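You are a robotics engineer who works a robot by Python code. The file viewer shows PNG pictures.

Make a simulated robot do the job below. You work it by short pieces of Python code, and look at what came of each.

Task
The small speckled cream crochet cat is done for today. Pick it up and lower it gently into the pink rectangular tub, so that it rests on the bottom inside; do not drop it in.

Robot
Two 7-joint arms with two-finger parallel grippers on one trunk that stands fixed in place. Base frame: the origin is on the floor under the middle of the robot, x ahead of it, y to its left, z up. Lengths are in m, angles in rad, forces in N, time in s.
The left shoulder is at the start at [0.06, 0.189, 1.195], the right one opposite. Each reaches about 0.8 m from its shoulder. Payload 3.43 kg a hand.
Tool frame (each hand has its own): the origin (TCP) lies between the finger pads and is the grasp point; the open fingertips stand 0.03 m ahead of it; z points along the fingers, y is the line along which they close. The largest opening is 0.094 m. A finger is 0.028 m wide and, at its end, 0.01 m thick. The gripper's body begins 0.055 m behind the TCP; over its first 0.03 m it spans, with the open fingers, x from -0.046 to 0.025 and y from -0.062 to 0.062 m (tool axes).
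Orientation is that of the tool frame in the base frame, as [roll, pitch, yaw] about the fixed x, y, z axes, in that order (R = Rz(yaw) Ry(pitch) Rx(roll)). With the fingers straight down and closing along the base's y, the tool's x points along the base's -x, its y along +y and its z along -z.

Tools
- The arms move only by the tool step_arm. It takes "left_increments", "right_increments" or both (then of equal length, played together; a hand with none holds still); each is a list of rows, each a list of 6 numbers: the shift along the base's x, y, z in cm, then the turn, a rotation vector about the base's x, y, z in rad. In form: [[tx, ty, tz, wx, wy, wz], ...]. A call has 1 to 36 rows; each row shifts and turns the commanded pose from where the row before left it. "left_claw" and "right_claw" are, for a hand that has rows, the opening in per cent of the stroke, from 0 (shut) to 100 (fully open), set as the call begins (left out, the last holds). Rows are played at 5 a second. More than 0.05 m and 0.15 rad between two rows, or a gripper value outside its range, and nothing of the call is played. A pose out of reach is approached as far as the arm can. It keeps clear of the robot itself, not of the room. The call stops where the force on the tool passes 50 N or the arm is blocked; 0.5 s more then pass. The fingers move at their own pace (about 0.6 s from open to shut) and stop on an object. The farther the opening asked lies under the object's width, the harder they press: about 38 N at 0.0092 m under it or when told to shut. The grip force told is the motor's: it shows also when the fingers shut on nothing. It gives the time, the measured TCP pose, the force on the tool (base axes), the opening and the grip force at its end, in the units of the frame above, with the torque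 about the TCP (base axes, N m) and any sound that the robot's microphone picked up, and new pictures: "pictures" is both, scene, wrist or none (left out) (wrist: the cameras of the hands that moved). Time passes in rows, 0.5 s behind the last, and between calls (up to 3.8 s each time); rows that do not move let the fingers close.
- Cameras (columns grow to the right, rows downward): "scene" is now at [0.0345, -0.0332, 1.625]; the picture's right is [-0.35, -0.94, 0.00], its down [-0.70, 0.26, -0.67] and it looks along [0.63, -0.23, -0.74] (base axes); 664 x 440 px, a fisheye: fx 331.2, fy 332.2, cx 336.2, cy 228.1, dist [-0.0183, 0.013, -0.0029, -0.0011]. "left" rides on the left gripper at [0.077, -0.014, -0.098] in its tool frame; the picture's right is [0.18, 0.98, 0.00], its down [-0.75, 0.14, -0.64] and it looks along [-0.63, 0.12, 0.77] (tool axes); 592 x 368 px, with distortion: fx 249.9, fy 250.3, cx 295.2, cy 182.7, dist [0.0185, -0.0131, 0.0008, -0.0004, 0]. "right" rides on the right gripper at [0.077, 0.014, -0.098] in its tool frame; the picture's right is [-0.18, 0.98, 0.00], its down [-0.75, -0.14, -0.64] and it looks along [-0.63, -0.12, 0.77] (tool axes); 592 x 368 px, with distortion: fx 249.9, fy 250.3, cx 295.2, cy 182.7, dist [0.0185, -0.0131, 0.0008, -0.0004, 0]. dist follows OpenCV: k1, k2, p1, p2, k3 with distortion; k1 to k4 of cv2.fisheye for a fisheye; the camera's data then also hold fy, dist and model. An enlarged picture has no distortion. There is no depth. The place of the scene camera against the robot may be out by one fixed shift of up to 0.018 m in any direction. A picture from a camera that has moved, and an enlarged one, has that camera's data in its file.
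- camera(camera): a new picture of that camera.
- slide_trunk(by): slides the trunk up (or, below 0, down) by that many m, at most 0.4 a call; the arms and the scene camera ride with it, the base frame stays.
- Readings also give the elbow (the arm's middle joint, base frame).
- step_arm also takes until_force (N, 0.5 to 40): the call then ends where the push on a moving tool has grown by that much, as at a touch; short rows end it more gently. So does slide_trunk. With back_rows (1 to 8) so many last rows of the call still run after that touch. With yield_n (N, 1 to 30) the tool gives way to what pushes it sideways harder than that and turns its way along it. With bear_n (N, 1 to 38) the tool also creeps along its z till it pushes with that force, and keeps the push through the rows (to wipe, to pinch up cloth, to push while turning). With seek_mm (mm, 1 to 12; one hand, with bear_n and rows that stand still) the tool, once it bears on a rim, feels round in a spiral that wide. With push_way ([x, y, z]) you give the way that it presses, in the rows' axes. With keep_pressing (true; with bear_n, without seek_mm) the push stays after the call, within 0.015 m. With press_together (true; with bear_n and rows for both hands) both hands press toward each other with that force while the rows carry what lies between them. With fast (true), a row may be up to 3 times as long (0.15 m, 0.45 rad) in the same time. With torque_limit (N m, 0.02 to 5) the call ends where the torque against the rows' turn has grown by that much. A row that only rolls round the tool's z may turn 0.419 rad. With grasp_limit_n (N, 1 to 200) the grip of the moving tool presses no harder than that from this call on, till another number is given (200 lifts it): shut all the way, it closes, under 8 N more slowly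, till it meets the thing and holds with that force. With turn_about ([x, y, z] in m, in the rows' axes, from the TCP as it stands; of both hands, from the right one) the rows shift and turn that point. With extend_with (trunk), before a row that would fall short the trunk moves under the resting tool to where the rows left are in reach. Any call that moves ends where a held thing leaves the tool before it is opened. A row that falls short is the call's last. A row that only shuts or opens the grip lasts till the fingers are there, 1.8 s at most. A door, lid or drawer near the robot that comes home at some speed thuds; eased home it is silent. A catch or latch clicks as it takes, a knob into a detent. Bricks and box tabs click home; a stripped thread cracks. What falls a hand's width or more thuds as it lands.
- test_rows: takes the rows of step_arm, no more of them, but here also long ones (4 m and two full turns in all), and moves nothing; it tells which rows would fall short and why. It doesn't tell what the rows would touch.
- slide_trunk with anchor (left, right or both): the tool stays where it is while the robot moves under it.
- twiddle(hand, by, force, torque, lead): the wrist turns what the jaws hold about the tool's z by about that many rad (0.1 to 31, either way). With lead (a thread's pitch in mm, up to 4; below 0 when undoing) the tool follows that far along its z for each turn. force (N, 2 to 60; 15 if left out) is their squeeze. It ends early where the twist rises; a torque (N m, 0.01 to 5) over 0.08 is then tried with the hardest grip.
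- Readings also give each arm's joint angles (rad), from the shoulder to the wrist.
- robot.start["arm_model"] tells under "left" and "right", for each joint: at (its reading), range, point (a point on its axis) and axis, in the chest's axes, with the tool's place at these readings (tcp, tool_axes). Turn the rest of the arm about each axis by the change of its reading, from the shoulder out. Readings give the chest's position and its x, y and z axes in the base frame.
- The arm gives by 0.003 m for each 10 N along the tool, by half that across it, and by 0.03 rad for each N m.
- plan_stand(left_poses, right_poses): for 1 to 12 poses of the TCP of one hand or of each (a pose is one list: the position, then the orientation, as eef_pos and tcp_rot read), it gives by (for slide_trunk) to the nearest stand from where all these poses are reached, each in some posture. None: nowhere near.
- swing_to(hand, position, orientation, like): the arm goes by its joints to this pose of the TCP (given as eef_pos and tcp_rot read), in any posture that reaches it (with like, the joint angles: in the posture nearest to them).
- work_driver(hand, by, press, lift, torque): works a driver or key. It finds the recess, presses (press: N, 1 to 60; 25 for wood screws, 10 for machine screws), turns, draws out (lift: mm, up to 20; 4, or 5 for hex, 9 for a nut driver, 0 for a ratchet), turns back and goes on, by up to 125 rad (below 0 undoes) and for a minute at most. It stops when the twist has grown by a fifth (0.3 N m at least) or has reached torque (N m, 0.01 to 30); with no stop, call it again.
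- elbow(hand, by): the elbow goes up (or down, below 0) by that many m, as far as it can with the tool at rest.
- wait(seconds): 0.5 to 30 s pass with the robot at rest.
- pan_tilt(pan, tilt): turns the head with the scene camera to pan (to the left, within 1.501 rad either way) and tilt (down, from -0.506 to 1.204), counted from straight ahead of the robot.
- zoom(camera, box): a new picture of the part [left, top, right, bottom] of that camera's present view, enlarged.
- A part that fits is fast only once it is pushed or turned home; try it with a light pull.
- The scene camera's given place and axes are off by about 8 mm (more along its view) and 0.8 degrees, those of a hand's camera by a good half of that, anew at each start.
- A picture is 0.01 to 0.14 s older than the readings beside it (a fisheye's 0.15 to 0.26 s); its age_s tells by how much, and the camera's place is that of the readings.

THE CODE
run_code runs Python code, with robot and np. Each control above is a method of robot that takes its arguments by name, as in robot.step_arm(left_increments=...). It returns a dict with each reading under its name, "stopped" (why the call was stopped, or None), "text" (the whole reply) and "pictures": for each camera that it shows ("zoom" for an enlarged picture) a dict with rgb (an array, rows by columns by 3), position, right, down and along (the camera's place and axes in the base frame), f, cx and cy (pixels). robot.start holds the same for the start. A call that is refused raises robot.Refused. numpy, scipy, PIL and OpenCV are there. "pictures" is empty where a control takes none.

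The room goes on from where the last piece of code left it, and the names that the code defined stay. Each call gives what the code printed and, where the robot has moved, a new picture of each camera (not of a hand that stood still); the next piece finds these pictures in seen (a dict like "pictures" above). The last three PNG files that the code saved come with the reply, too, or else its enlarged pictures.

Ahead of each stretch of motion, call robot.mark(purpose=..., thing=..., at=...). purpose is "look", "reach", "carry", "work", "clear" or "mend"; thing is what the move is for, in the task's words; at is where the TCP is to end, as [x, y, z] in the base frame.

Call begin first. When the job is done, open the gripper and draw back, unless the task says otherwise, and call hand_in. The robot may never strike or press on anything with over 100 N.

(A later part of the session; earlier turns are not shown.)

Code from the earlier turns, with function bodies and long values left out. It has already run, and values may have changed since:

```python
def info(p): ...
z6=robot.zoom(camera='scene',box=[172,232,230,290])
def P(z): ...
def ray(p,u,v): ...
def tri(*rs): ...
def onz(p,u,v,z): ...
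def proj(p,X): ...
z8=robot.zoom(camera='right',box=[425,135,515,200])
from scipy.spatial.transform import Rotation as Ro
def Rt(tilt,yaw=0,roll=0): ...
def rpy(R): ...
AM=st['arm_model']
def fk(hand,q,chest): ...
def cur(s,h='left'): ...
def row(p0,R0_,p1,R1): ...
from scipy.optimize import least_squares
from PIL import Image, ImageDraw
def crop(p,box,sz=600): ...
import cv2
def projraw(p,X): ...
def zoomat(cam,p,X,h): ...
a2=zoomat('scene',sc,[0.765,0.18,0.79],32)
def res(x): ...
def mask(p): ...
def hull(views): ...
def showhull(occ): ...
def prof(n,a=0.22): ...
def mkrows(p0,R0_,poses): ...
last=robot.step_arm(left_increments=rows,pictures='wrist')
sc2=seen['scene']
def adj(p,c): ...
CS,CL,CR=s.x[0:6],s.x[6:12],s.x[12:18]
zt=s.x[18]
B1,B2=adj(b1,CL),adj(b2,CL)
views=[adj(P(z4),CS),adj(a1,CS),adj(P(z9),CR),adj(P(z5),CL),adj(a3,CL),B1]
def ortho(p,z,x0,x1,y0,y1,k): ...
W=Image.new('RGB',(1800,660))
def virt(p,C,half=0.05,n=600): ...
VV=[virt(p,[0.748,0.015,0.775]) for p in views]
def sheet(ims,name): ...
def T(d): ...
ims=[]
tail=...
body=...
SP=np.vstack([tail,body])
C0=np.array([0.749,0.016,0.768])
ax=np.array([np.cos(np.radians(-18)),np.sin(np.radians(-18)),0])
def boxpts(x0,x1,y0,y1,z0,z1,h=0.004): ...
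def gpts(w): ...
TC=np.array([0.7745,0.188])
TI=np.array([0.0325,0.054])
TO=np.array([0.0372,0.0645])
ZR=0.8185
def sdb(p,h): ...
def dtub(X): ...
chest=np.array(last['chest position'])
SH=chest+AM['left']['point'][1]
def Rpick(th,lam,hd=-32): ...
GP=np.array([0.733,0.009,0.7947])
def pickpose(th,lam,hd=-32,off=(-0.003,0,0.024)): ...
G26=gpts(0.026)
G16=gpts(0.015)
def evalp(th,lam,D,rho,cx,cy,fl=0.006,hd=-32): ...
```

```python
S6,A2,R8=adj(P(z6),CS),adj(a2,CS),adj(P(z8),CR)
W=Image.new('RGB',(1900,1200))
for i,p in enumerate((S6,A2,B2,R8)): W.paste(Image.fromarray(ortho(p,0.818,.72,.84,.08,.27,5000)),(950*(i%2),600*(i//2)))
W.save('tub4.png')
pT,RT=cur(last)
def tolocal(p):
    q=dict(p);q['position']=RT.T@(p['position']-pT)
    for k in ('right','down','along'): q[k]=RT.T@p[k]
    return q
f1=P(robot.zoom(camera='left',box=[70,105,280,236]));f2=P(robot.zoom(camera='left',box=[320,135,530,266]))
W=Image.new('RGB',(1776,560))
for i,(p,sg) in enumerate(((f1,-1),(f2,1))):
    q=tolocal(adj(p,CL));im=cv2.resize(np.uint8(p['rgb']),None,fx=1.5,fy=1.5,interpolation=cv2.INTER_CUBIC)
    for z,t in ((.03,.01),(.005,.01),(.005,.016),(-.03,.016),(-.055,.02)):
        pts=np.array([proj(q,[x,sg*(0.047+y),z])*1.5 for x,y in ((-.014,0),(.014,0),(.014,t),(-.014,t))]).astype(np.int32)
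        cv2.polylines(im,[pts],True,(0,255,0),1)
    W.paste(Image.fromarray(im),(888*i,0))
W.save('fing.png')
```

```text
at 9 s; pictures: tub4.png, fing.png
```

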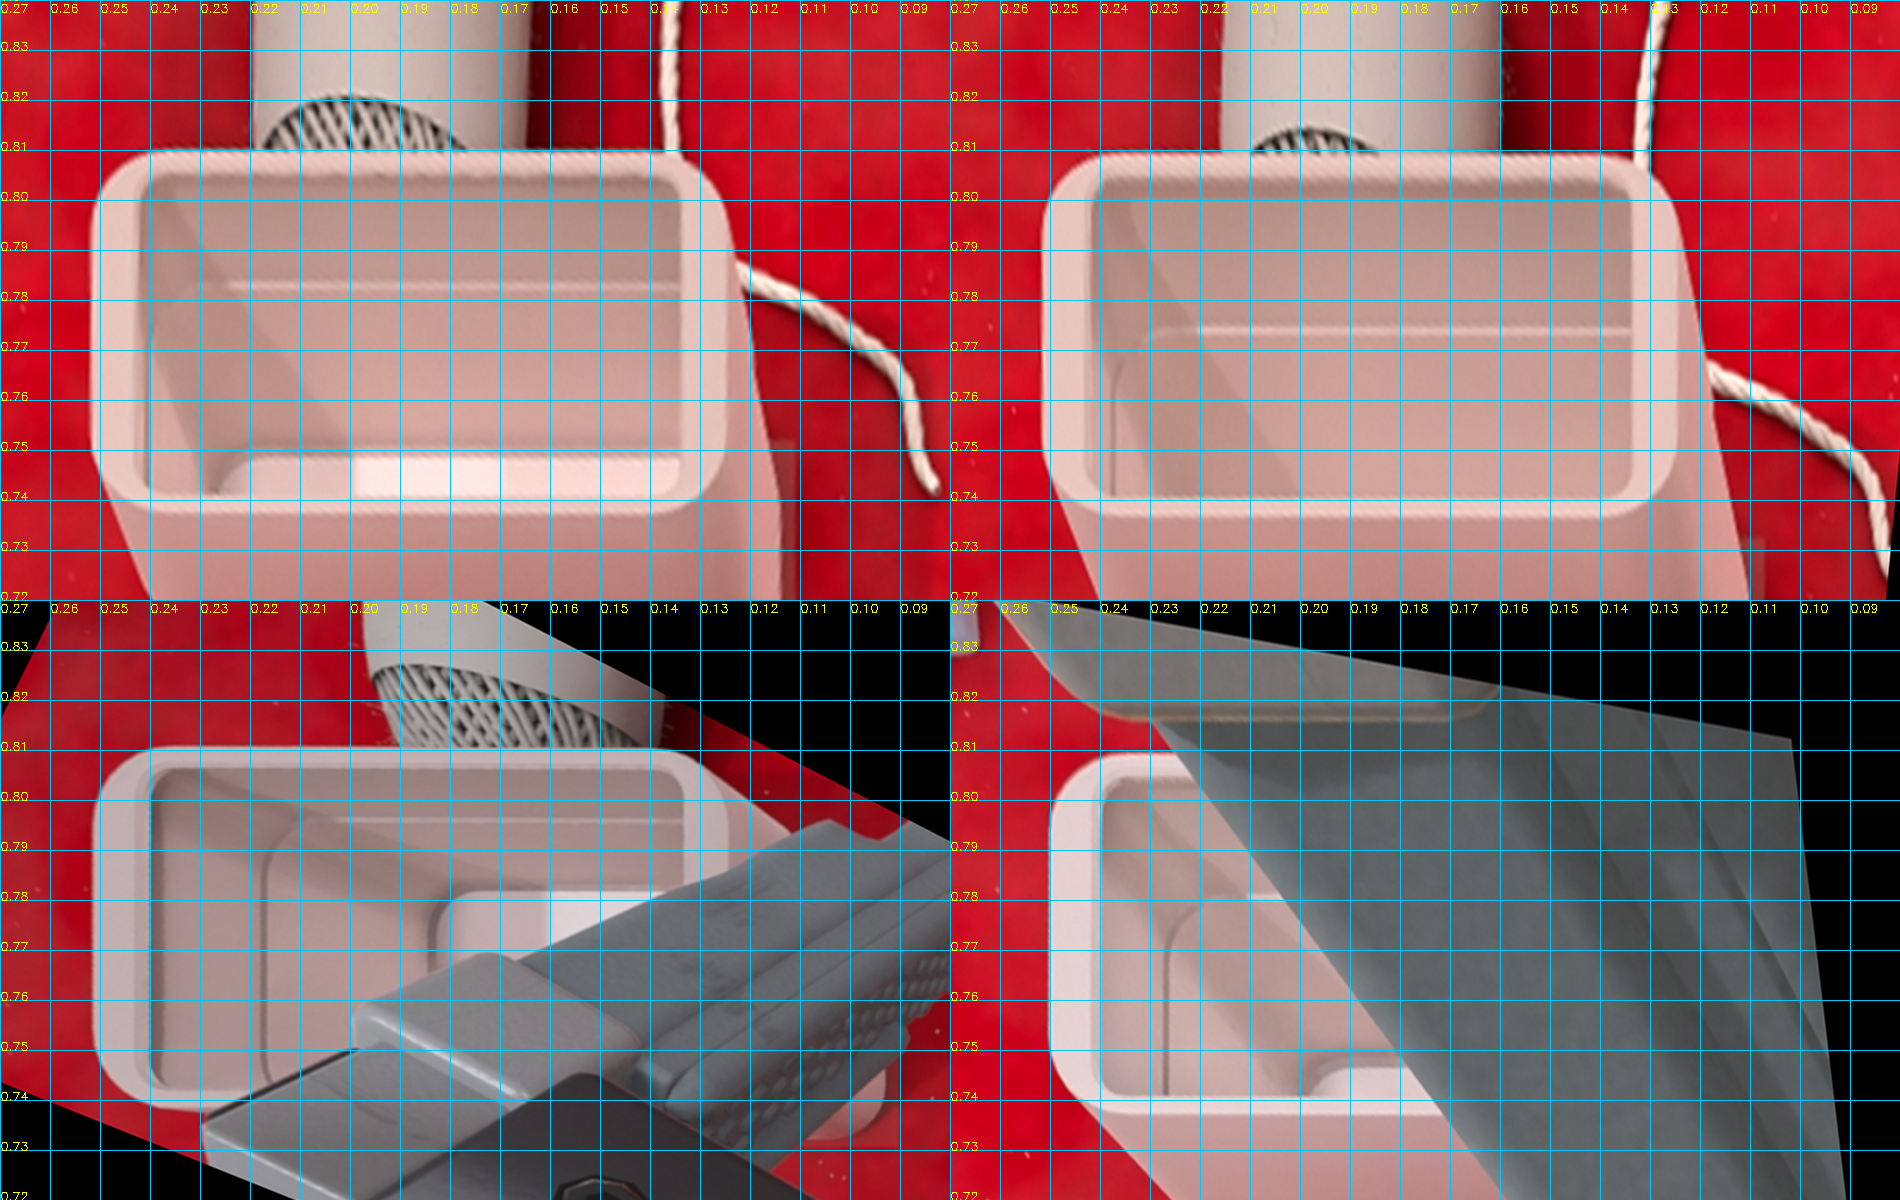

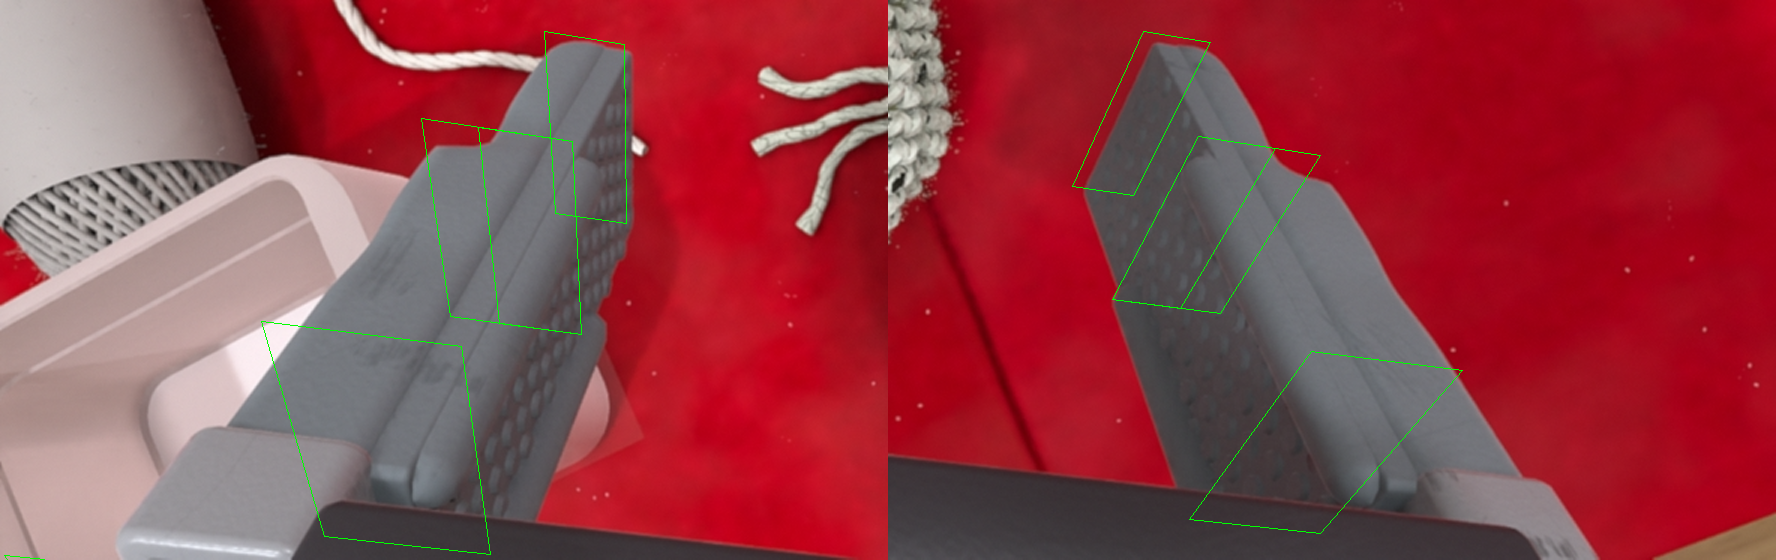

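```python
from scipy.interpolate import CubicSpline
from scipy.optimize import differential_evolution
tail=np.array([[0.738,0.0065,0.7962,.007],[0.730,0.0105,0.795,.0078],[0.7225,0.0175,0.7905,.008],[0.718,0.025,0.783,.008],[0.716,0.029,0.772,.008]])
body=np.array([[0.739,0.0195,0.7675,.0212],[0.750,0.0155,0.7675,.0212],[0.762,0.011,0.7675,.021],[0.783,0.0145,0.781,.005],[0.780,-0.002,0.760,.006],[0.731,0.011,0.762,.012]])
SP=np.vstack([tail,body]);spl=CubicSpline(np.arange(5),tail[:,:3])
TC=np.array([0.7735,0.1875]);TI=np.array([0.0323,0.054]);TO=np.array([0.0363,0.0635]);ZR=0.818;ZF=0.753
def gpts(w,h=0.003):
    f=np.vstack([boxpts(-x,x,w/2,w/2+t,a,b,h) for x,t,a,b in ((.0135,.010,.005,.03),(.014,.0155,-.02,.005),(.014,.02,-.055,-.02))])
    return np.vstack([f,f*[1,-1,1],boxpts(-.046,.025,-.062,.062,-.085,-.055,.012)])
Gop=gpts(0.023);Gcl=gpts(0.015);Gtip=Gcl[Gcl[:,2]>0.0]
side=np.cross([0,0,1.],ax)
def dtub2(X):
    d=-sdb(X[:,:2],TI);dz=X[:,2]-ZR
    return np.hypot(np.maximum(d,0),np.maximum(dz,0))+np.minimum(np.maximum(d,dz),0)
def conf(x,m=0.005):
    s_,lam,th,D,rho,phi,cx,cy=x
    t=-spl(s_,1);t/=np.linalg.norm(t);c=np.cross([0,0,1.],t);c/=np.linalg.norm(c);c=Ro.from_rotvec(-t*np.radians(lam)).apply(c)
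    h=np.cross(c,[0,0,1.]);h/=np.linalg.norm(h);dn=np.cross(c,h)
    z=np.cos(np.radians(th))*dn+np.sin(np.radians(th))*h;y=-c;R=np.stack([np.cross(y,z),y,z],1)
    p=spl(s_)-R@np.array([-0.0135+m,0,0.03-m])
    Q=(Ro.from_euler('z',D,degrees=True)*Ro.from_rotvec(side*np.radians(phi))*Ro.from_rotvec(-ax*np.radians(rho))).as_matrix()
    sp=(SP[:,:3]-C0)@Q.T;C=np.array([cx,cy,ZF-0.002-(sp[:,2]-SP[:,3]).min()]);sp+=C
    p2=C+Q@(p-C0);R2=Q@R;X=p+Gtip@R.T
    return dict(p=p,R=R,p2=p2,R2=R2,Q=Q,C=C,cc=(-sdb(sp[:,:2],TI)-SP[:,3]).min(),fc=dtub2(p2+Gop@R2.T).min(),
      bc=min((np.linalg.norm(X-b[:3],axis=1)-b[3]).min() for b in body[:3]),r1=np.linalg.norm(p-.205*R[:,2]-SH),r2=np.linalg.norm(p2-.205*R2[:,2]-SH))
def cost(x):
    c=conf(x);return -min(c['cc'],c['fc'],0.590-c['r1'],0.590-c['r2'])+3*max(0,-c['bc'])
sol={}
for rm,pm in ((0,0),(15,0),(30,0),(0,20),(15,10),(15,20),(30,20),(15,30)):
    o=differential_evolution(cost,[(0.3,2.6),(-30,25),(15,80),(82,120),(-.01,rm),(-.01,pm),(.765,.782),(.175,.205)],seed=1,maxiter=120,popsize=10,polish=False)
    c=conf(o.x);sol[rm,pm]=o.x
    print(rm,pm,o.x.round(3).tolist(),{k:round(float(c[k]),4) for k in ('cc','fc','bc','r1','r2')},c['C'][2].round(4),c['R'][:,2].round(2),c['R2'][:,2].round(2))
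```

```text
0 0 [1.704, -1.711, 51.687, 82.008, -0.004, -0.01, 0.78, 0.205] {'cc': -0.0026, 'fc': -0.0027, 'bc': -0.0021, 'r1': 0.5436, 'r2': 0.5927} 0.7727 [ 0.56 -0.55 -0.62] [ 0.62  0.48 -0.62]
15 0 [0.805, -0.804, 41.034, 82.032, 14.901, -0.006, 0.779, 0.205] {'cc': -0.0033, 'fc': -0.0034, 'bc': 0.0, 'r1': 0.5583, 'r2': 0.5934} 0.7727 [ 0.56 -0.34 -0.75] [ 0.58  0.43 -0.69]
30 0 [0.73, 1.16, 30.797, 86.601, 19.954, -0.006, 0.781, 0.204] {'cc': -0.0029, 'fc': -0.0029, 'bc': 0.0, 'r1': 0.5926, 'r2': 0.5929} 0.7728 [ 0.43 -0.28 -0.86] [ 0.57  0.31 -0.76]
0 20 [1.62, -8.939, 75.964, 82.017, -0.003, 19.984, 0.776, 0.2] {'cc': 0.0012, 'fc': 0.001, 'bc': -0.0003, 'r1': 0.5108, 'r2': 0.589} 0.7772 [ 0.75 -0.61 -0.24] [ 0.65  0.54 -0.54]
15 10 [1.14, -5.274, 51.625, 82.005, 14.756, 9.938, 0.779, 0.202] {'cc': -0.0019, 'fc': -0.002, 'bc': 0.0, 'r1': 0.5284, 'r2': 0.5918} 0.7747 [ 0.67 -0.41 -0.62] [ 0.59  0.44 -0.67]
15 20 [1.594, -8.88, 75.226, 82.037, 1.164, 19.881, 0.776, 0.2] {'cc': 0.0011, 'fc': 0.0007, 'bc': -0.0002, 'r1': 0.51, 'r2': 0.5893} 0.7772 [ 0.76 -0.6  -0.25] [ 0.65  0.54 -0.54]
30 20 [0.738, 0.958, 31.639, 98.11, 29.11, 19.989, 0.782, 0.198] {'cc': -0.0003, 'fc': -0.0003, 'bc': 0.0, 'r1': 0.5895, 'r2': 0.5902} 0.7768 [ 0.44 -0.28 -0.85] [ 0.56  0.15 -0.81]
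15 30 [2.102, -22.682, 79.931, 82.082, 2.448, 29.869, 0.771, 0.197] {'cc': 0.0045, 'fc': 0.0045, 'bc': -0.0, 'r1': 0.506, 'r2': 0.5855} 0.7811 [ 0.78 -0.6  -0.17] [ 0.62  0.51 -0.59]
at 9 s; pictures: none, as the robot has not moved
```

```python
SL=spl(np.linspace(0,4,81));dSL=np.r_[np.linalg.norm(np.diff(SL,axis=0),axis=1),0]
def conf(x):
    s_,lam,th,D,rho,phi,cx,cy,mx,mz=x
    t=-spl(s_,1);t/=np.linalg.norm(t);c=np.cross([0,0,1.],t);c/=np.linalg.norm(c);c=Ro.from_rotvec(-t*np.radians(lam)).apply(c)
    h=np.cross(c,[0,0,1.]);h/=np.linalg.norm(h);dn=np.cross(c,h)
    z=np.cos(np.radians(th))*dn+np.sin(np.radians(th))*h;y=-c;R=np.stack([np.cross(y,z),y,z],1)
    p=spl(s_)-R@np.array([-0.0135+mx,0,0.03-mz])
    Q=(Ro.from_euler('z',D,degrees=True)*Ro.from_rotvec(side*np.radians(phi))*Ro.from_rotvec(-ax*np.radians(rho))).as_matrix()
    sp=(SP[:,:3]-C0)@Q.T;C=np.array([cx,cy,ZF-0.002-(sp[:,2]-SP[:,3]).min()]);sp+=C
    p2=C+Q@(p-C0);R2=Q@R;X=p+Gtip@R.T;L=(SL-p)@R;mg=np.minimum(L[:,0]+.0135,.03-L[:,2])
    return dict(p=p,R=R,p2=p2,R2=R2,Q=Q,C=C,cc=(-sdb(sp[:,:2],TI)-SP[:,3]).min(),fc=dtub2(p2+Gop@R2.T).min(),ln=dSL[mg>0.002].sum(),tb=(p+Gcl@R.T)[:,2].min()-zt,
      bc=min((np.linalg.norm(X-b[:3],axis=1)-b[3]).min() for b in body[:3]),r1=np.linalg.norm(p-.205*R[:,2]-SH),r2=np.linalg.norm(p2-.205*R2[:,2]-SH))
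def cost(x):
    c=conf(x);return -min(c['cc'],c['fc'],0.590-c['r1'],0.590-c['r2'])+3*max(0,0.0005-c['bc'])+max(0,.02-c['tb'])+max(0,.011-c['ln'])
sol={}
for rm,pm,thm in ((20,25,80),(20,30,80),(20,35,80),(20,40,80),(25,30,60),(25,35,60),(25,40,60),(40,35,50)):
    o=differential_evolution(cost,[(0.5,2.2),(-30,15),(25,thm),(80,115),(-10,rm),(pm-.01,pm),(.765,.782),(.18,.21),(.006,.012),(.006,.016)],seed=1,maxiter=150,popsize=8,polish=False)
    c=conf(o.x);sol[rm,pm,thm]=o.x
    print(rm,pm,o.x.round(3).tolist(),{k:round(float(c[k]),4) for k in ('cc','fc','bc','r1','r2','tb','ln')},c['C'][2].round(4),c['R'][:,2].round(2),c['R2'][:,2].round(2))
```

```text
20 25 [1.041, -11.334, 72.189, 80.016, 18.565, 24.998, 0.774, 0.203, 0.006, 0.006] {'cc': -0.0021, 'fc': -0.0023, 'bc': 0.0005, 'r1': 0.4997, 'r2': 0.5922, 'tb': 0.0226, 'ln': 0.0112} 0.7781 [ 0.83 -0.46 -0.3 ] [ 0.59  0.54 -0.6 ]
20 30 [1.004, -7.308, 76.612, 80.077, 15.249, 29.994, 0.772, 0.202, 0.006, 0.006] {'cc': -0.0008, 'fc': -0.0013, 'bc': 0.0005, 'r1': 0.503, 'r2': 0.5913, 'tb': 0.02, 'ln': 0.0112} 0.7795 [ 0.83 -0.51 -0.23] [ 0.59  0.52 -0.61]
20 35 [1.044, -6.948, 76.682, 80.013, 19.016, 34.998, 0.774, 0.202, 0.006, 0.006] {'cc': 0.0001, 'fc': 0.0, 'bc': 0.0003, 'r1': 0.5039, 'r2': 0.59, 'tb': 0.0202, 'ln': 0.0118} 0.7813 [ 0.82 -0.52 -0.23] [ 0.59  0.47 -0.65]
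20 40 [1.108, -5.091, 77.852, 80.096, 19.829, 39.991, 0.775, 0.201, 0.006, 0.006] {'cc': 0.0023, 'fc': 0.0015, 'bc': -0.0002, 'r1': 0.5069, 'r2': 0.5885, 'tb': 0.0201, 'ln': 0.0114} 0.7833 [ 0.81 -0.55 -0.21] [ 0.6   0.42 -0.68]
25 30 [1.318, -13.044, 59.847, 80.029, 24.906, 29.992, 0.778, 0.2, 0.006, 0.006] {'cc': -0.0002, 'fc': -0.0009, 'bc': -0.0008, 'r1': 0.5072, 'r2': 0.5909, 'tb': 0.0338, 'ln': 0.011} 0.7791 [ 0.77 -0.41 -0.49] [ 0.57  0.32 -0.76]
25 35 [1.76, -5.264, 26.958, 114.996, 24.999, 34.994, 0.768, 0.191, 0.012, 0.006] {'cc': 0.0043, 'fc': -0.0013, 'bc': -0.001, 'r1': 0.5911, 'r2': 0.5913, 'tb': 0.0313, 'ln': 0.0279} 0.7804 [ 0.37 -0.27 -0.89] [ 0.51 -0.01 -0.86]
25 40 [1.822, -5.326, 27.977, 114.989, 24.96, 39.995, 0.77, 0.182, 0.012, 0.006] {'cc': 0.0068, 'fc': 0.0006, 'bc': -0.0011, 'r1': 0.5884, 'r2': 0.5894, 'tb': 0.0309, 'ln': 0.0281} 0.7826 [ 0.38 -0.29 -0.88] [ 0.52 -0.06 -0.85]
40 35 [1.574, -11.402, 25.015, 111.99, 37.069, 34.996, 0.781, 0.191, 0.009, 0.006] {'cc': 0.0002, 'fc': -0.0009, 'bc': 0.0005, 'r1': 0.5883, 'r2': 0.5908, 'tb': 0.032, 'ln': 0.0233} 0.7799 [ 0.43 -0.14 -0.89] [ 0.54  0.   -0.84]
at 9 s; pictures: none, as the robot has not moved
```

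```python
def cost(x):
    c=conf(x);return -min(c['cc']-0.001,c['fc'])+2*max(0,c['r1']-.588)+2*max(0,c['r2']-.589)+3*max(0,-c['bc'])+max(0,.02-c['tb'])+max(0,.011-c['ln'])
sol={}
for rm,pm in ((30,15),(30,20),(30,25),(15,30),(30,30),(45,30),(15,35),(30,35),(30,40)):
    o=differential_evolution(cost,[(1,3.6),(-35,30),(10,65),(80,135),(-10,rm),(pm-.01,pm),(.762,.785),(.17,.21),(.006,.02),(.005,.012)],seed=2,maxiter=220,popsize=8,polish=False,tol=1e-4)
    c=conf(o.x);sol[rm,pm]=o.x
    print(rm,pm,o.x.round(3).tolist(),{k:round(float(c[k]),4) for k in ('cc','fc','bc','r1','r2','tb','ln')},c['C'][2].round(4),c['R'][:,2].round(2),c['R2'][:,2].round(2),c['R2'][:,1].round(2))
```

```text
30 15 [1.039, -3.424, 32.625, 85.417, 26.221, 14.995, 0.779, 0.199, 0.006, 0.005] {'cc': -0.0016, 'fc': -0.0026, 'bc': 0.0, 'r1': 0.5798, 'r2': 0.589, 'tb': 0.0381, 'ln': 0.0121} 0.7757 [ 0.47 -0.27 -0.84] [ 0.56  0.12 -0.82] [ 0.74 -0.51  0.43]
30 20 [1.033, -3.671, 33.131, 89.079, 29.068, 19.993, 0.78, 0.201, 0.006, 0.005] {'cc': -0.0008, 'fc': -0.0018, 'bc': 0.0, 'r1': 0.5779, 'r2': 0.589, 'tb': 0.038, 'ln': 0.0121} 0.7768 [ 0.48 -0.27 -0.84] [ 0.56  0.1  -0.82] [ 0.78 -0.4   0.48]
30 25 [1.591, -5.332, 29.093, 98.521, 29.998, 24.994, 0.782, 0.196, 0.006, 0.005] {'cc': -0.0002, 'fc': -0.0012, 'bc': 0.0, 'r1': 0.5879, 'r2': 0.589, 'tb': 0.0356, 'ln': 0.017} 0.7779 [ 0.41 -0.27 -0.87] [ 0.56  0.05 -0.82] [ 0.78 -0.34  0.52]
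15 30 [2.224, -20.295, 64.918, 80.095, 8.514, 29.999, 0.774, 0.196, 0.006, 0.005] {'cc': 0.0048, 'fc': 0.0034, 'bc': -0.0013, 'r1': 0.505, 'r2': 0.5889, 'tb': 0.0222, 'ln': 0.0104} 0.7804 [ 0.74 -0.54 -0.41] [ 0.57  0.34 -0.75] [ 0.59 -0.81  0.08]
30 30 [2.099, -24.797, 56.972, 80.01, 25.654, 29.995, 0.777, 0.2, 0.006, 0.005] {'cc': 0.0009, 'fc': -0.0007, 'bc': 0.0, 'r1': 0.5002, 'r2': 0.589, 'tb': 0.0281, 'ln': 0.011} 0.7791 [ 0.77 -0.39 -0.51] [ 0.55  0.31 -0.77] [ 0.7  -0.68  0.22]
45 30 [1.003, -2.379, 30.584, 103.477, 32.39, 29.995, 0.782, 0.184, 0.006, 0.005] {'cc': 0.0011, 'fc': 0.0001, 'bc': 0.0, 'r1': 0.5879, 'r2': 0.5888, 'tb': 0.0386, 'ln': 0.0123} 0.779 [ 0.44 -0.26 -0.86] [ 0.56  0.05 -0.83] [ 0.83 -0.07  0.56]
15 35 [2.284, -19.502, 61.031, 80.012, 13.354, 34.993, 0.774, 0.196, 0.006, 0.005] {'cc': 0.0049, 'fc': 0.0039, 'bc': -0.0014, 'r1': 0.5088, 'r2': 0.589, 'tb': 0.0282, 'ln': 0.011} 0.782 [ 0.71 -0.53 -0.47] [ 0.55  0.23 -0.8 ] [ 0.61 -0.77  0.2 ]
30 35 [2.08, -24.838, 58.904, 80.272, 28.603, 34.999, 0.777, 0.2, 0.006, 0.005] {'cc': 0.001, 'fc': 0.0, 'bc': -0.0, 'r1': 0.4982, 'r2': 0.5889, 'tb': 0.0274, 'ln': 0.011} 0.78 [ 0.78 -0.4  -0.48] [ 0.55  0.28 -0.79] [ 0.73 -0.63  0.28]
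30 40 [1.937, -7.37, 28.161, 120.342, 26.161, 39.995, 0.771, 0.2, 0.017, 0.005] {'cc': 0.0049, 'fc': 0.0016, 'bc': 0.0, 'r1': 0.5804, 'r2': 0.589, 'tb': 0.0282, 'ln': 0.0297} 0.7825 [ 0.39 -0.28 -0.88] [ 0.52 -0.   -0.85] [ 0.85 -0.    0.52]
at 9 s; pictures: none, as the robot has not moved
```

```python
def gray(p): return np.float32(p['rgb'])[...,1]
def sweep(ref,others,C,rng=0.05,n=300,win=4.0,step=0.0005,half=0.05):
    v=virt(ref,C,half=half,n=n);I=gray(v);u,w=np.meshgrid(np.arange(n),np.arange(n))
    D=v['along']+((u-n/2)/v['f'])[...,None]*v['right']+((w-n/2)/v['f'])[...,None]*v['down']
    d0=np.linalg.norm(np.array(C)-v['position']);ds=np.arange(d0-rng,d0+rng*0.6,step)
    bl=lambda a,s=win:cv2.GaussianBlur(a,(0,0),s)
    hp=lambda a:bl(a,0.8)-bl(a,5)
    I=hp(I);sc=[]
    for d in ds:
        X=v['position']+D*d;t=0
        for p in others:
            q=X-p['position'];zz=q@p['along']
            J=hp(cv2.remap(gray(p),np.float32(p['cx']+p['f']*(q@p['right'])/zz),np.float32(p['cy']+p['f']*(q@p['down'])/zz),cv2.INTER_CUBIC))
            t=t+bl(I*J)/np.sqrt(bl(I*I)*bl(J*J)+50)
        sc.append(t/len(others))
    sc=np.array(sc);k=sc.argmax(0);im=np.float32(v['rgb'])
    return v['position']+D*ds[k][...,None],sc.max(0)*(bl(im[...,1],2)>0.55*bl(im[...,0],2)),v
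Cc=[0.748,0.015,0.775]
sw=[sweep(views[0],[views[1],views[2]],Cc),sweep(views[3],[views[4]],Cc),sweep(views[0],[views[5],views[1]],Cc),sweep(views[2],[views[5]],Cc)]
def heightmap(pts,x0=.70,y1=.06,k=6000):
    im=np.zeros((600,600,3),np.uint8)
    cm=cv2.applyColorMap(np.arange(256,dtype=np.uint8)[None],cv2.COLORMAP_TURBO)[0][:,::-1]
    for X in pts[np.argsort(pts[:,2])]:
        cv2.circle(im,(int((y1-X[1])*k),int(600-(X[0]-x0)*k)),2,tuple(int(a) for a in cm[int(np.clip((X[2]-.76)/.045*255,0,255))]),-1)
    im[::60]=200;im[:,::60]=200;return im
PT=[X[q>0.6] for X,q,v in sw]
sheet([heightmap(p) for p in PT],'hm.png')
```

```text
at 9 s; pictures: hm.png
```

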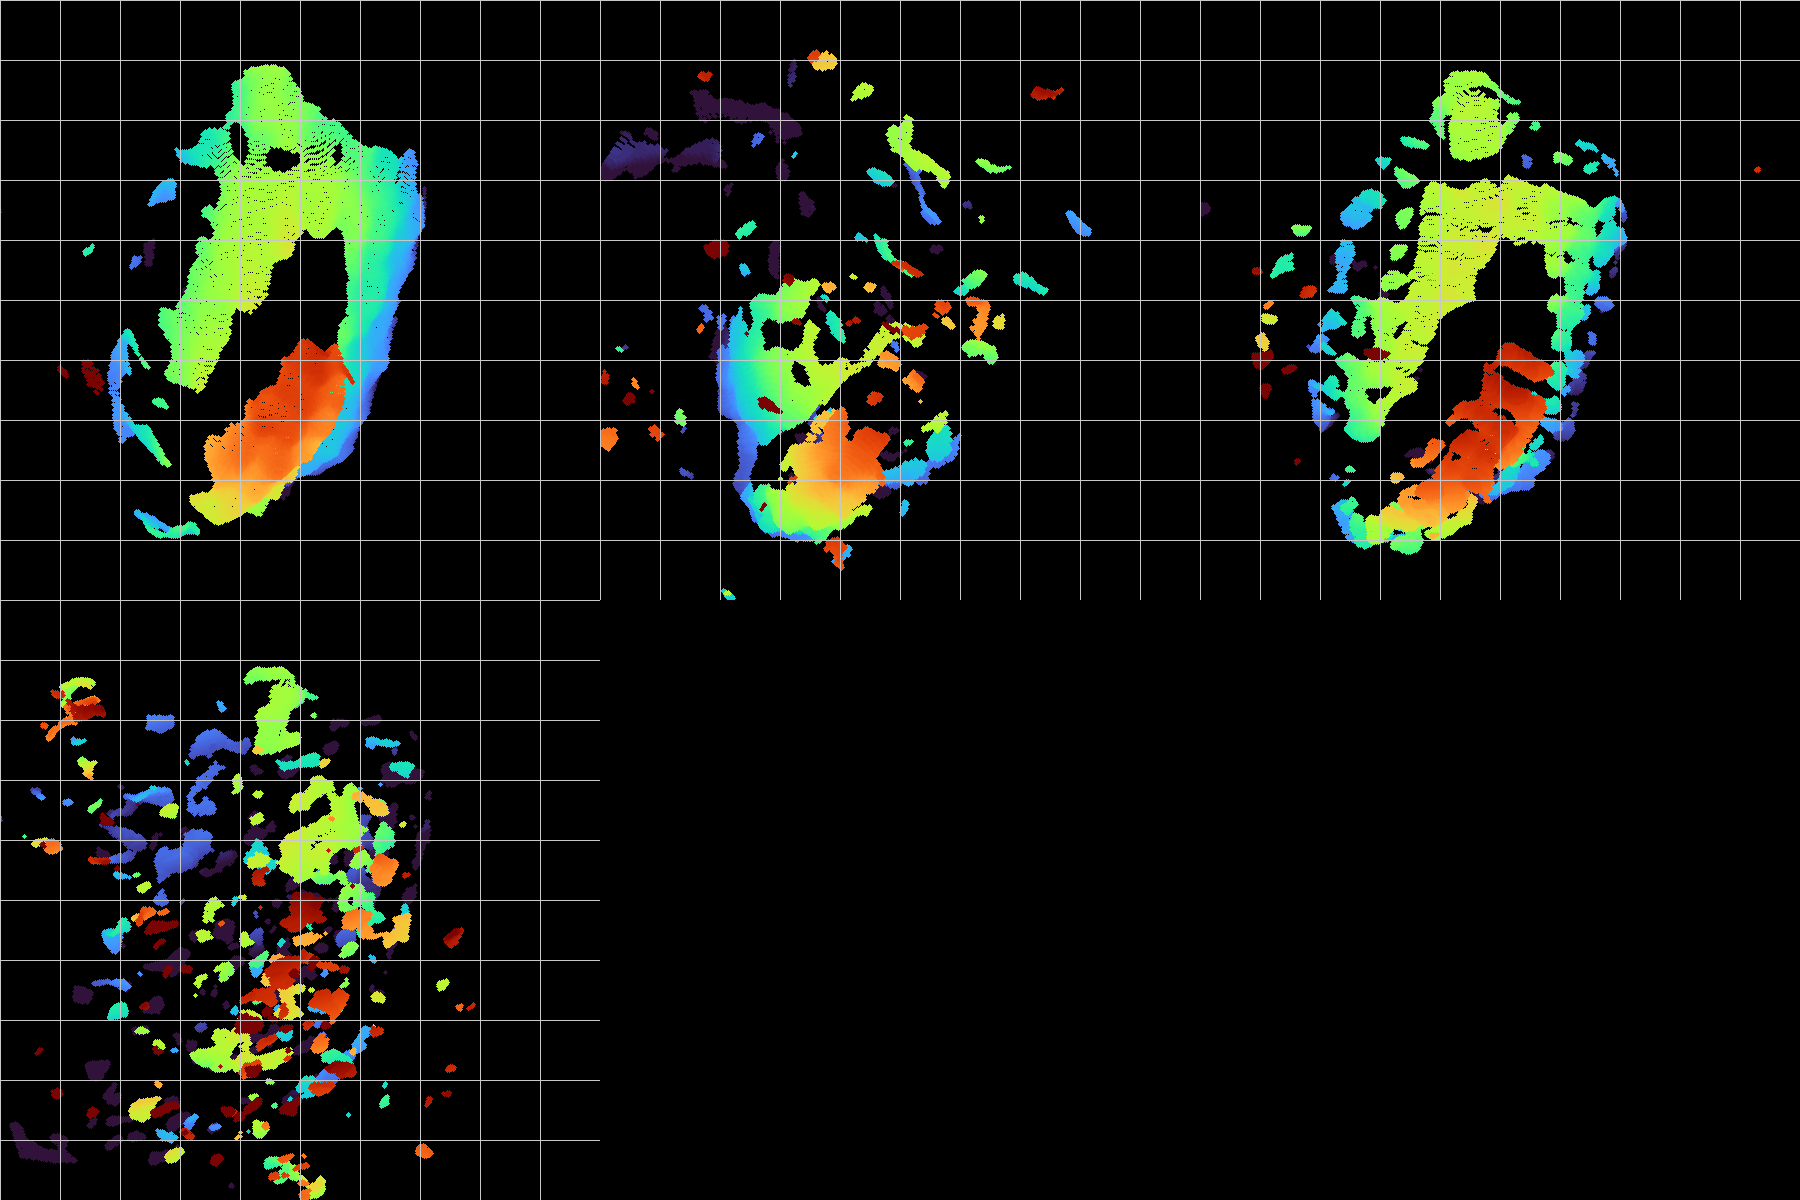

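```python
np.set_printoptions(linewidth=200,suppress=True)
PA=np.vstack(PT[:3])
ys=np.arange(.039,-.004,-.003);print('     ',' '.join('%3d'%round(y*1000) for y in ys))
for x in np.arange(.752,.708,-.003):
    l=[]
    for y in ys:
        m=(abs(PA[:,0]-x)<.0015)&(abs(PA[:,1]-y)<.0015);l.append('%3d'%round(np.median(PA[m,2])*1000) if m.sum()>8 else '  .')
    print('%.3f'%x,' '.join(l))
body[:3]=[[0.739,0.019,0.7665,.0208],[0.750,0.0155,0.767,.0208],[0.762,0.011,0.767,.0205]]
tail[:3,2]=[0.7955,0.7942,0.7898];SP=np.vstack([tail,body]);spl=CubicSpline(np.arange(5),tail[:,:3]);SL=spl(np.linspace(0,4,81))
def cost(x):
    c=conf(x);return -min(c['cc'],c['fc'])+2*max(0,c['r1']-.588)+2*max(0,c['r2']-.588)+3*max(0,-c['bc'])+max(0,.02-c['tb'])+max(0,.011-c['ln'])
for pm in (20,25,30,35):
    o=differential_evolution(cost,[(1.5,3),(-35,0),(45,80),(80,95),(-10,25),(pm-.01,pm),(.765,.782),(.185,.205),(.006,.012),(.006,.012)],seed=2,maxiter=250,popsize=8,polish=False,tol=1e-4)
    c=conf(o.x);sol[pm]=o.x
    print(pm,o.x.round(3).tolist(),{k:round(float(c[k]),4) for k in ('cc','fc','bc','r1','r2','tb','ln')},c['C'][2].round(4),c['R'][:,2].round(2),c['R2'][:,2].round(2),c['R2'][:,1].round(2))
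```

```text
39  36  33  30  27  24  21  18  15  12   9   6   3   0  -3
0.752 770 771   . 780 781 783 784 785 785 750   .   . 778 776 776
0.749   . 776 778 781 782 782 784 785 784 750   .   . 797 778 776
0.746 771 773 778 780 782 784 776 802   . 785 785 798 779 776 773
0.743 769 774 778 781 783 784 783   . 785 785 799 786 778 775 771
0.740 767 776 779 781 783 784 785 786 785 793 799 800 797 773 770
0.737 767 774 779 781 784 784 784 785   . 800 798 796 795 773 765
0.734 766 773 778 780 781 783 784 797 797 799 799 796 775 769 761
0.731 765 767 776 780 780 775 777 797 799 799 797 793 774 767 762
0.728 768 766 773 777 750 762 794 796 798 797 793 784 772 764 764
0.725   . 766 774   . 788 790 794 796 796 786 787 772 767 767   .
0.722   . 765 779 785 788 792 793 794 794 788 768 766 767   .   .
0.719   . 764 778 783 788 790 790 773 769 766 767 766   .   .   .
0.716   . 770 776 782 786 787 788 787 787 760 771   .   .   .   .
0.713   . 770 770 777 779 783 784 784 785   .   .   .   .   .   .
0.710   . 770 776 775 772 778 790 783   .   .   .   .   .   .   .
20 [2.087, -19.768, 45.068, 80.014, 23.558, 19.995, 0.78, 0.203, 0.006, 0.006] {'cc': -0.0034, 'fc': -0.0035, 'bc': -0.0, 'r1': 0.5254, 'r2': 0.588, 'tb': 0.0277, 'ln': 0.0155} 0.7768 [ 0.66 -0.33 -0.68] [ 0.56  0.26 -0.79] [ 0.64 -0.74  0.21]
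25 [1.707, -8.465, 73.776, 80.007, -3.574, 24.997, 0.774, 0.198, 0.006, 0.006] {'cc': 0.0034, 'fc': 0.0034, 'bc': -0.0014, 'r1': 0.5144, 'r2': 0.588, 'tb': 0.02, 'ln': 0.0115} 0.7795 [ 0.73 -0.62 -0.28] [ 0.63  0.44 -0.65] [ 0.57 -0.82  0.  ]
30 [1.541, -7.554, 74.788, 80.001, 3.04, 29.995, 0.775, 0.197, 0.006, 0.006] {'cc': 0.004, 'fc': 0.004, 'bc': -0.001, 'r1': 0.5118, 'r2': 0.588, 'tb': 0.02, 'ln': 0.0114} 0.7811 [ 0.75 -0.6  -0.26] [ 0.62  0.42 -0.66] [ 0.64 -0.75  0.13]
35 [1.505, -4.727, 76.666, 80.028, 1.686, 34.996, 0.774, 0.196, 0.006, 0.006] {'cc': 0.0058, 'fc': 0.0058, 'bc': -0.0013, 'r1': 0.5155, 'r2': 0.588, 'tb': 0.0201, 'ln': 0.0114} 0.7835 [ 0.74 -0.63 -0.23] [ 0.62  0.37 -0.7 ] [ 0.65 -0.74  0.18]
at 9 s; pictures: none, as the robot has not moved
```

```python
b5=adj(zoomat('scene',sc2,[0.66,0.035,0.93],34),CS)
q=tolocal(b5);im=cv2.resize(np.uint8(b5['rgb']),None,fx=1.5,fy=1.5,interpolation=cv2.INTER_CUBIC)
for z,col in ((-.055,(0,255,0)),(-.085,(0,255,255))):
    pts=np.array([proj(q,[x,y,z])*1.5 for x,y in ((-.046,-.062),(.025,-.062),(.025,.062),(-.046,.062))]).astype(np.int32);cv2.polylines(im,[pts],True,col,1)
for z in (-.12,-.205):
    pts=np.array([proj(q,[.045*np.cos(a),.045*np.sin(a),z])*1.5 for a in np.linspace(0,6.28,40)]).astype(np.int32);cv2.polylines(im,[pts],True,(255,255,0),1)
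Image.fromarray(im).save('hand.png')
rg=np.array(AM['left']['range'])
def ik(p,R,q0,w=0.002):
    q0=np.clip(np.array(q0,float),rg[:,0]+1e-3,rg[:,1]-1e-3)
    def f(q):
        a,b,_=fk('left',q,chest);return np.r_[a-p,0.2*Ro.from_matrix(b@R.T).as_rotvec(),w*(q-q0)]
    o=least_squares(f,q0,bounds=(rg[:,0],rg[:,1]));return o.x,np.linalg.norm(o.fun[:6])
qn=np.array(last['left_joint angles']);print('fk err',fk('left',qn,chest)[0]-pT)
c=conf(sol[25])
qp,e=ik(c['p'],c['R'],qn);print('pick',c['p'],qp.round(2),e)
for g in ([0,1.3,-.1,.6,0,.7,2.7],[0,1.3,-.1,.6,0,.7,-2.7],[0,1.3,-.1,.6,2.4,-.7,.4],[0,1.3,-.1,.6,-2.4,-.7,.4]):
    q2,e=ik(c['p2'],c['R2'],g);print('place',c['p2'].round(3),q2.round(2),round(e,4))
```

```text
fk err [-0.00314107 -0.00038495  0.00358813]
pick [0.70778236 0.02806969 0.80511637] [-0.15  1.29 -0.21  1.58 -0.45 -0.88  3.  ] 0.053156026936853965
place [0.766 0.176 0.831] [-0.17  1.46 -0.18  0.62  2.26 -0.77  1.3 ] 0.0004
place [0.766 0.176 0.831] [-0.17  1.51  0.11  0.03 -0.73  0.94 -2.07] 0.0001
place [0.766 0.176 0.831] [-0.17  1.38  0.04  0.43  2.29 -0.8   1.25] 0.0001
place [0.766 0.176 0.831] [-0.17  1.46 -0.18  0.62 -0.88  0.77 -1.84] 0.0004
at 9 s; pictures: hand.png
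```

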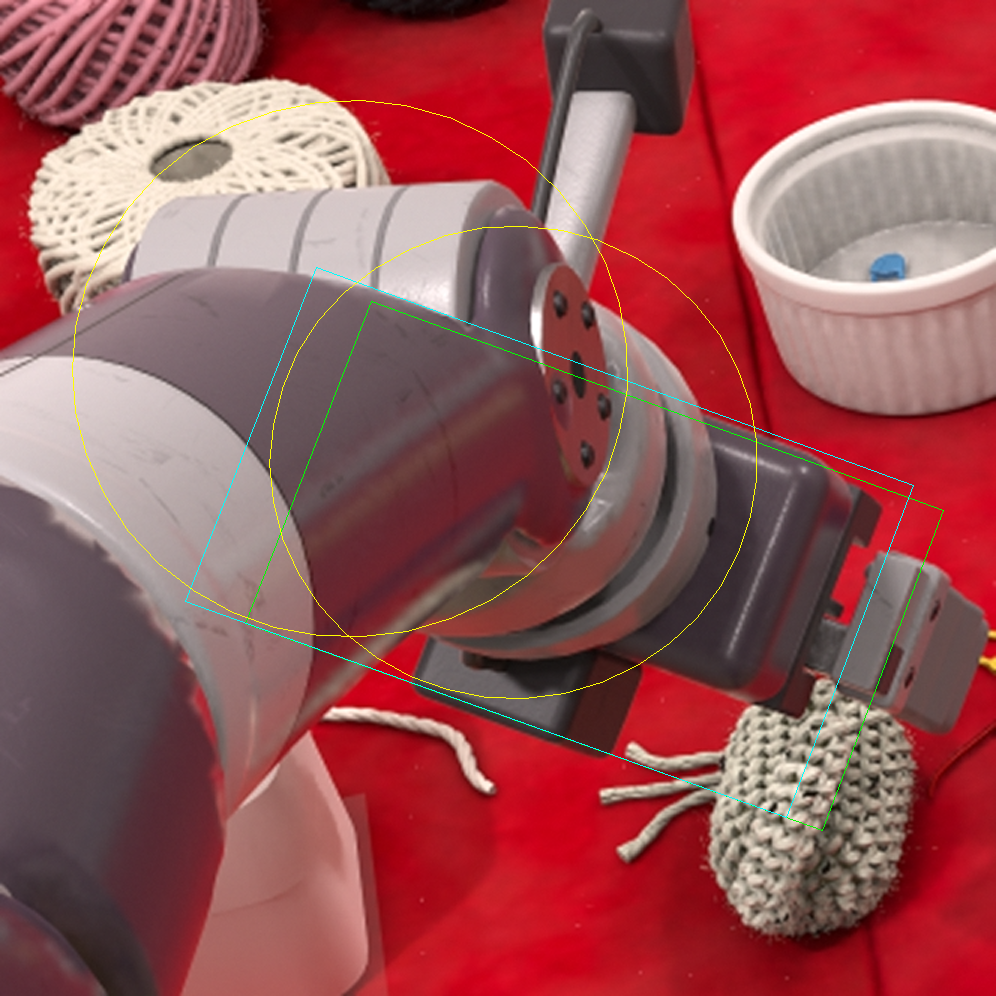

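```python
def full(g,pl): return [g[0],g[1],g[2],*pl,g[3],g[4]]
gsel=[1.7,-10,72,0.006,0.007]
for pm in (25,30,35):
    o=differential_evolution(lambda pl:(lambda c:-min(c['cc'],c['fc'])+2*max(0,c['r2']-.589))(conf(full(gsel,pl))),[(80,95),(-10,25),(pm-.01,pm),(.765,.782),(.185,.205)],seed=2,maxiter=80,popsize=8,polish=False,tol=1e-4)
    c=conf(full(gsel,o.x));sol['p',pm]=o.x
    print(pm,o.x.round(3).tolist(),{k:round(float(c[k]),4) for k in ('cc','fc','bc','r1','r2','tb','ln')},c['C'][2].round(4),c['R'][:,2].round(2),c['R2'][:,2].round(2),c['R2'][:,1].round(2))
pG,RG=c['p'],c['R'];print(pG,RG.round(3))
print(ik(pG,RG,[-.15,1,.3,1.2,2.2,.7,.9]))
def localplot(PA,p,R,w,name):
    L=(PA-p)@R;k=9000;ims=[]
    cm=cv2.applyColorMap(np.arange(256,dtype=np.uint8)[None],cv2.COLORMAP_TURBO)[0][:,::-1]
    for a,b,cc_,sel,rects in ((2,0,1,abs(L[:,1])<.03,[(-.02,-.0135,.03,.0135)]),(1,0,2,L[:,2]<.031,[(w/2,-.0135,w/2+.01,.0135),(-w/2,-.0135,-w/2-.01,.0135)]),(2,1,0,L[:,0]>-.0145,[(-.02,w/2,.03,w/2+.01),(-.02,-w/2,.03,-w/2-.01)])):
        im=np.zeros((600,600,3),np.uint8);o=np.array([-.01,0,.025]);f=lambda u,v:(int(300+(u-o[a])*k),int(300-(v-o[b])*k))
        for X in L[sel]: cv2.circle(im,f(X[a],X[b]),1,tuple(int(t) for t in cm[int(np.clip(128+(X[cc_]-o[cc_])*5000,0,255))]),-1)
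        for r_ in rects: cv2.rectangle(im,f(r_[0],r_[1]),f(r_[2],r_[3]),(255,255,255),1)
        ims.append(im)
    sheet(ims,name)
localplot(PA,pG,RG,0.016,'loc.png')
def slerp(Ra,Rb,s): return Ro.from_rotvec(Ro.from_matrix(Rb@Ra.T).as_rotvec()*s).as_matrix()@Ra
p0,Rc=cur(last);pre=pG-0.012*RG[:,2]+0.024*RG[:,0];print(pre)
poses=[(p0+(pre-p0)*s,Ro.from_euler('z',-7*np.sin(np.pi*s),degrees=True).as_matrix()@slerp(Rc,RG,s)) for s in prof(14)]
rows=mkrows(p0,Rc,poses);print(robot.test_rows(left_increments=rows)['text'])
q=qn
for p,R in poses:
    q,e=ik(p,R,q);X=p+gpts(0.034)@R.T;print(q.round(2),round(e,4),min((np.linalg.norm(X-b[:3],axis=1)-b[3]).min() for b in SP).round(4))
```

```text
25 [80.001, 1.268, 25.0, 0.776, 0.198] {'cc': 0.0026, 'fc': 0.0026, 'bc': -0.0018, 'r1': 0.5123, 'r2': 0.5889, 'tb': 0.0209, 'ln': 0.012} 0.7789 [ 0.74 -0.6  -0.31] [ 0.63  0.44 -0.65] [ 0.6  -0.8   0.04]
30 [80.001, 3.481, 29.999, 0.775, 0.197] {'cc': 0.004, 'fc': 0.004, 'bc': -0.0018, 'r1': 0.5123, 'r2': 0.589, 'tb': 0.0209, 'ln': 0.012} 0.781 [ 0.74 -0.6  -0.31] [ 0.61  0.39 -0.69] [ 0.62 -0.78  0.11]
35 [80.0, 6.548, 34.998, 0.775, 0.197] {'cc': 0.0049, 'fc': 0.0049, 'bc': -0.0018, 'r1': 0.5123, 'r2': 0.589, 'tb': 0.0209, 'ln': 0.012} 0.7829 [ 0.74 -0.6  -0.31] [ 0.6   0.33 -0.73] [ 0.64 -0.74  0.19]
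[0.70843585 0.02658053 0.80543096] [[ 0.131 -0.658  0.741]
 [-0.317 -0.736 -0.598]
 [ 0.939 -0.157 -0.305]]
(array([-0.07860472,  1.06172683,  0.33962923,  1.05751219,  2.22945407,  0.74802998,  0.38784815]), np.float64(2.333398735210506e-05))
[0.70268471 0.02614302 0.83163655]
max step 0.36 0.071
every row is in reach
[-0.24  0.98  0.14  0.9   0.03  0.41  2.67] 0.0 0.0323
[-0.23  0.95  0.18  0.92  0.18  0.36  2.5 ] 0.0 0.0308
[-0.21  0.9   0.3   0.89  0.45  0.32  2.21] 0.0001 0.0289
[-0.18  0.83  0.47  0.79  0.71  0.33  1.93] 0.0001 0.0268
[-0.16  0.78  0.63  0.67  0.91  0.36  1.72] 0.0 0.0249
[-0.14  0.75  0.76  0.55  1.06  0.4   1.57] 0.0 0.0233
[-0.13  0.74  0.86  0.46  1.18  0.44  1.45] 0.0 0.0219
[-0.11  0.74  0.95  0.37  1.28  0.48  1.35] 0.0 0.0207
[-0.1   0.74  1.03  0.28  1.38  0.51  1.27] 0.0 0.0196
[-0.09  0.75  1.1   0.2   1.48  0.53  1.19] 0.0 0.0187
[-0.09  0.76  1.16  0.12  1.57  0.55  1.12] 0.0 0.0179
[-0.08  0.78  1.22  0.05  1.66  0.56  1.06] 0.0 0.0173
[-0.08  0.79  1.24  0.03  1.74  0.57  0.99] 0.0 0.0164
[-0.08  0.8   1.24  0.03  1.78  0.58  0.96] 0.0 0.0159
at 9 s; pictures: scene, loc.png
```

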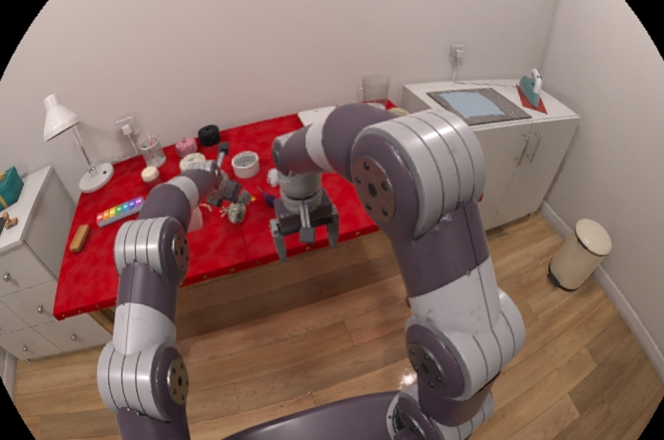

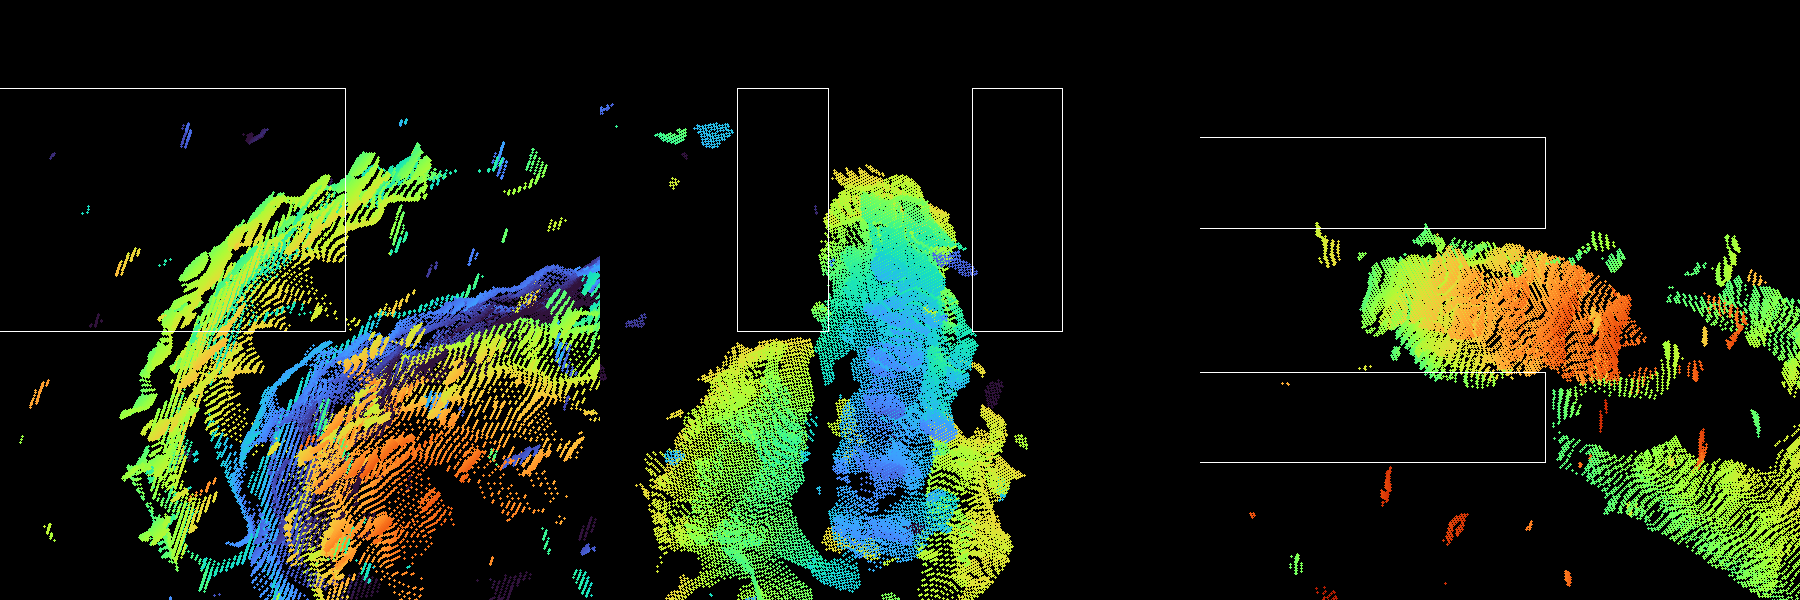

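```python
robot.mark(purpose='reach',thing='small speckled cream crochet cat',at=pG.round(4).tolist())
last=robot.step_arm(left_increments=rows,left_claw=36,pictures='both');print(last['text'])
cmd=(pre,RG)
lc=last['pictures']['left']
c1=zoomat('left',lc,[0.742,0.018,0.778],75);c2=zoomat('scene',last['pictures']['scene'],[0.72,0.02,0.80],28)
```

```text
clock: 12.6
left_eef_pos: [0.7028, 0.0247, 0.8318]
left_tcp_rot: [-2.674, -1.216, -1.179]
left_ft_force: [0.2, -0.3, -1.2]
left_torque: [-0.02, -0.02, 0.0]
left_gripper_width: 0.0338
left_grasp_force: 0.0
left_joint angles: [-0.082, 0.745, 1.133, 0.29, 1.904, 0.607, 0.796]
left_elbow: [0.3077, 0.1683, 1.0202]
right_eef_pos: [0.4455, -0.1154, 0.9272]
right_tcp_rot: [-3.14, -0.002, -3.141]
right_ft_force: [-1.0, 0.1, -0.4]
right_torque: [0.01, 0.01, 0.01]
right_gripper_width: 0.0941
right_grasp_force: 0.1
right_joint angles: [-0.187, 0.26, 0.255, 1.667, 0.0, 0.96, 0.188]
right_elbow: [0.2091, -0.1625, 1.26]
left joints allow a turn about the tool's z of: [3.84, -2.618]
trunk travel left (down, up): [-0.557, 0.433]
chest position: [0.0016, 0.0003, 0.9848]
chest axes: [[1.0, 0.0, -0.0021], [0.0, 1.0, 0.0], [0.0021, 0.0, 1.0]]
head pan, tilt: [-0.356, 0.834]
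at 13 s; pictures: scene, left, 104_zoom.png, 105_zoom.png
```

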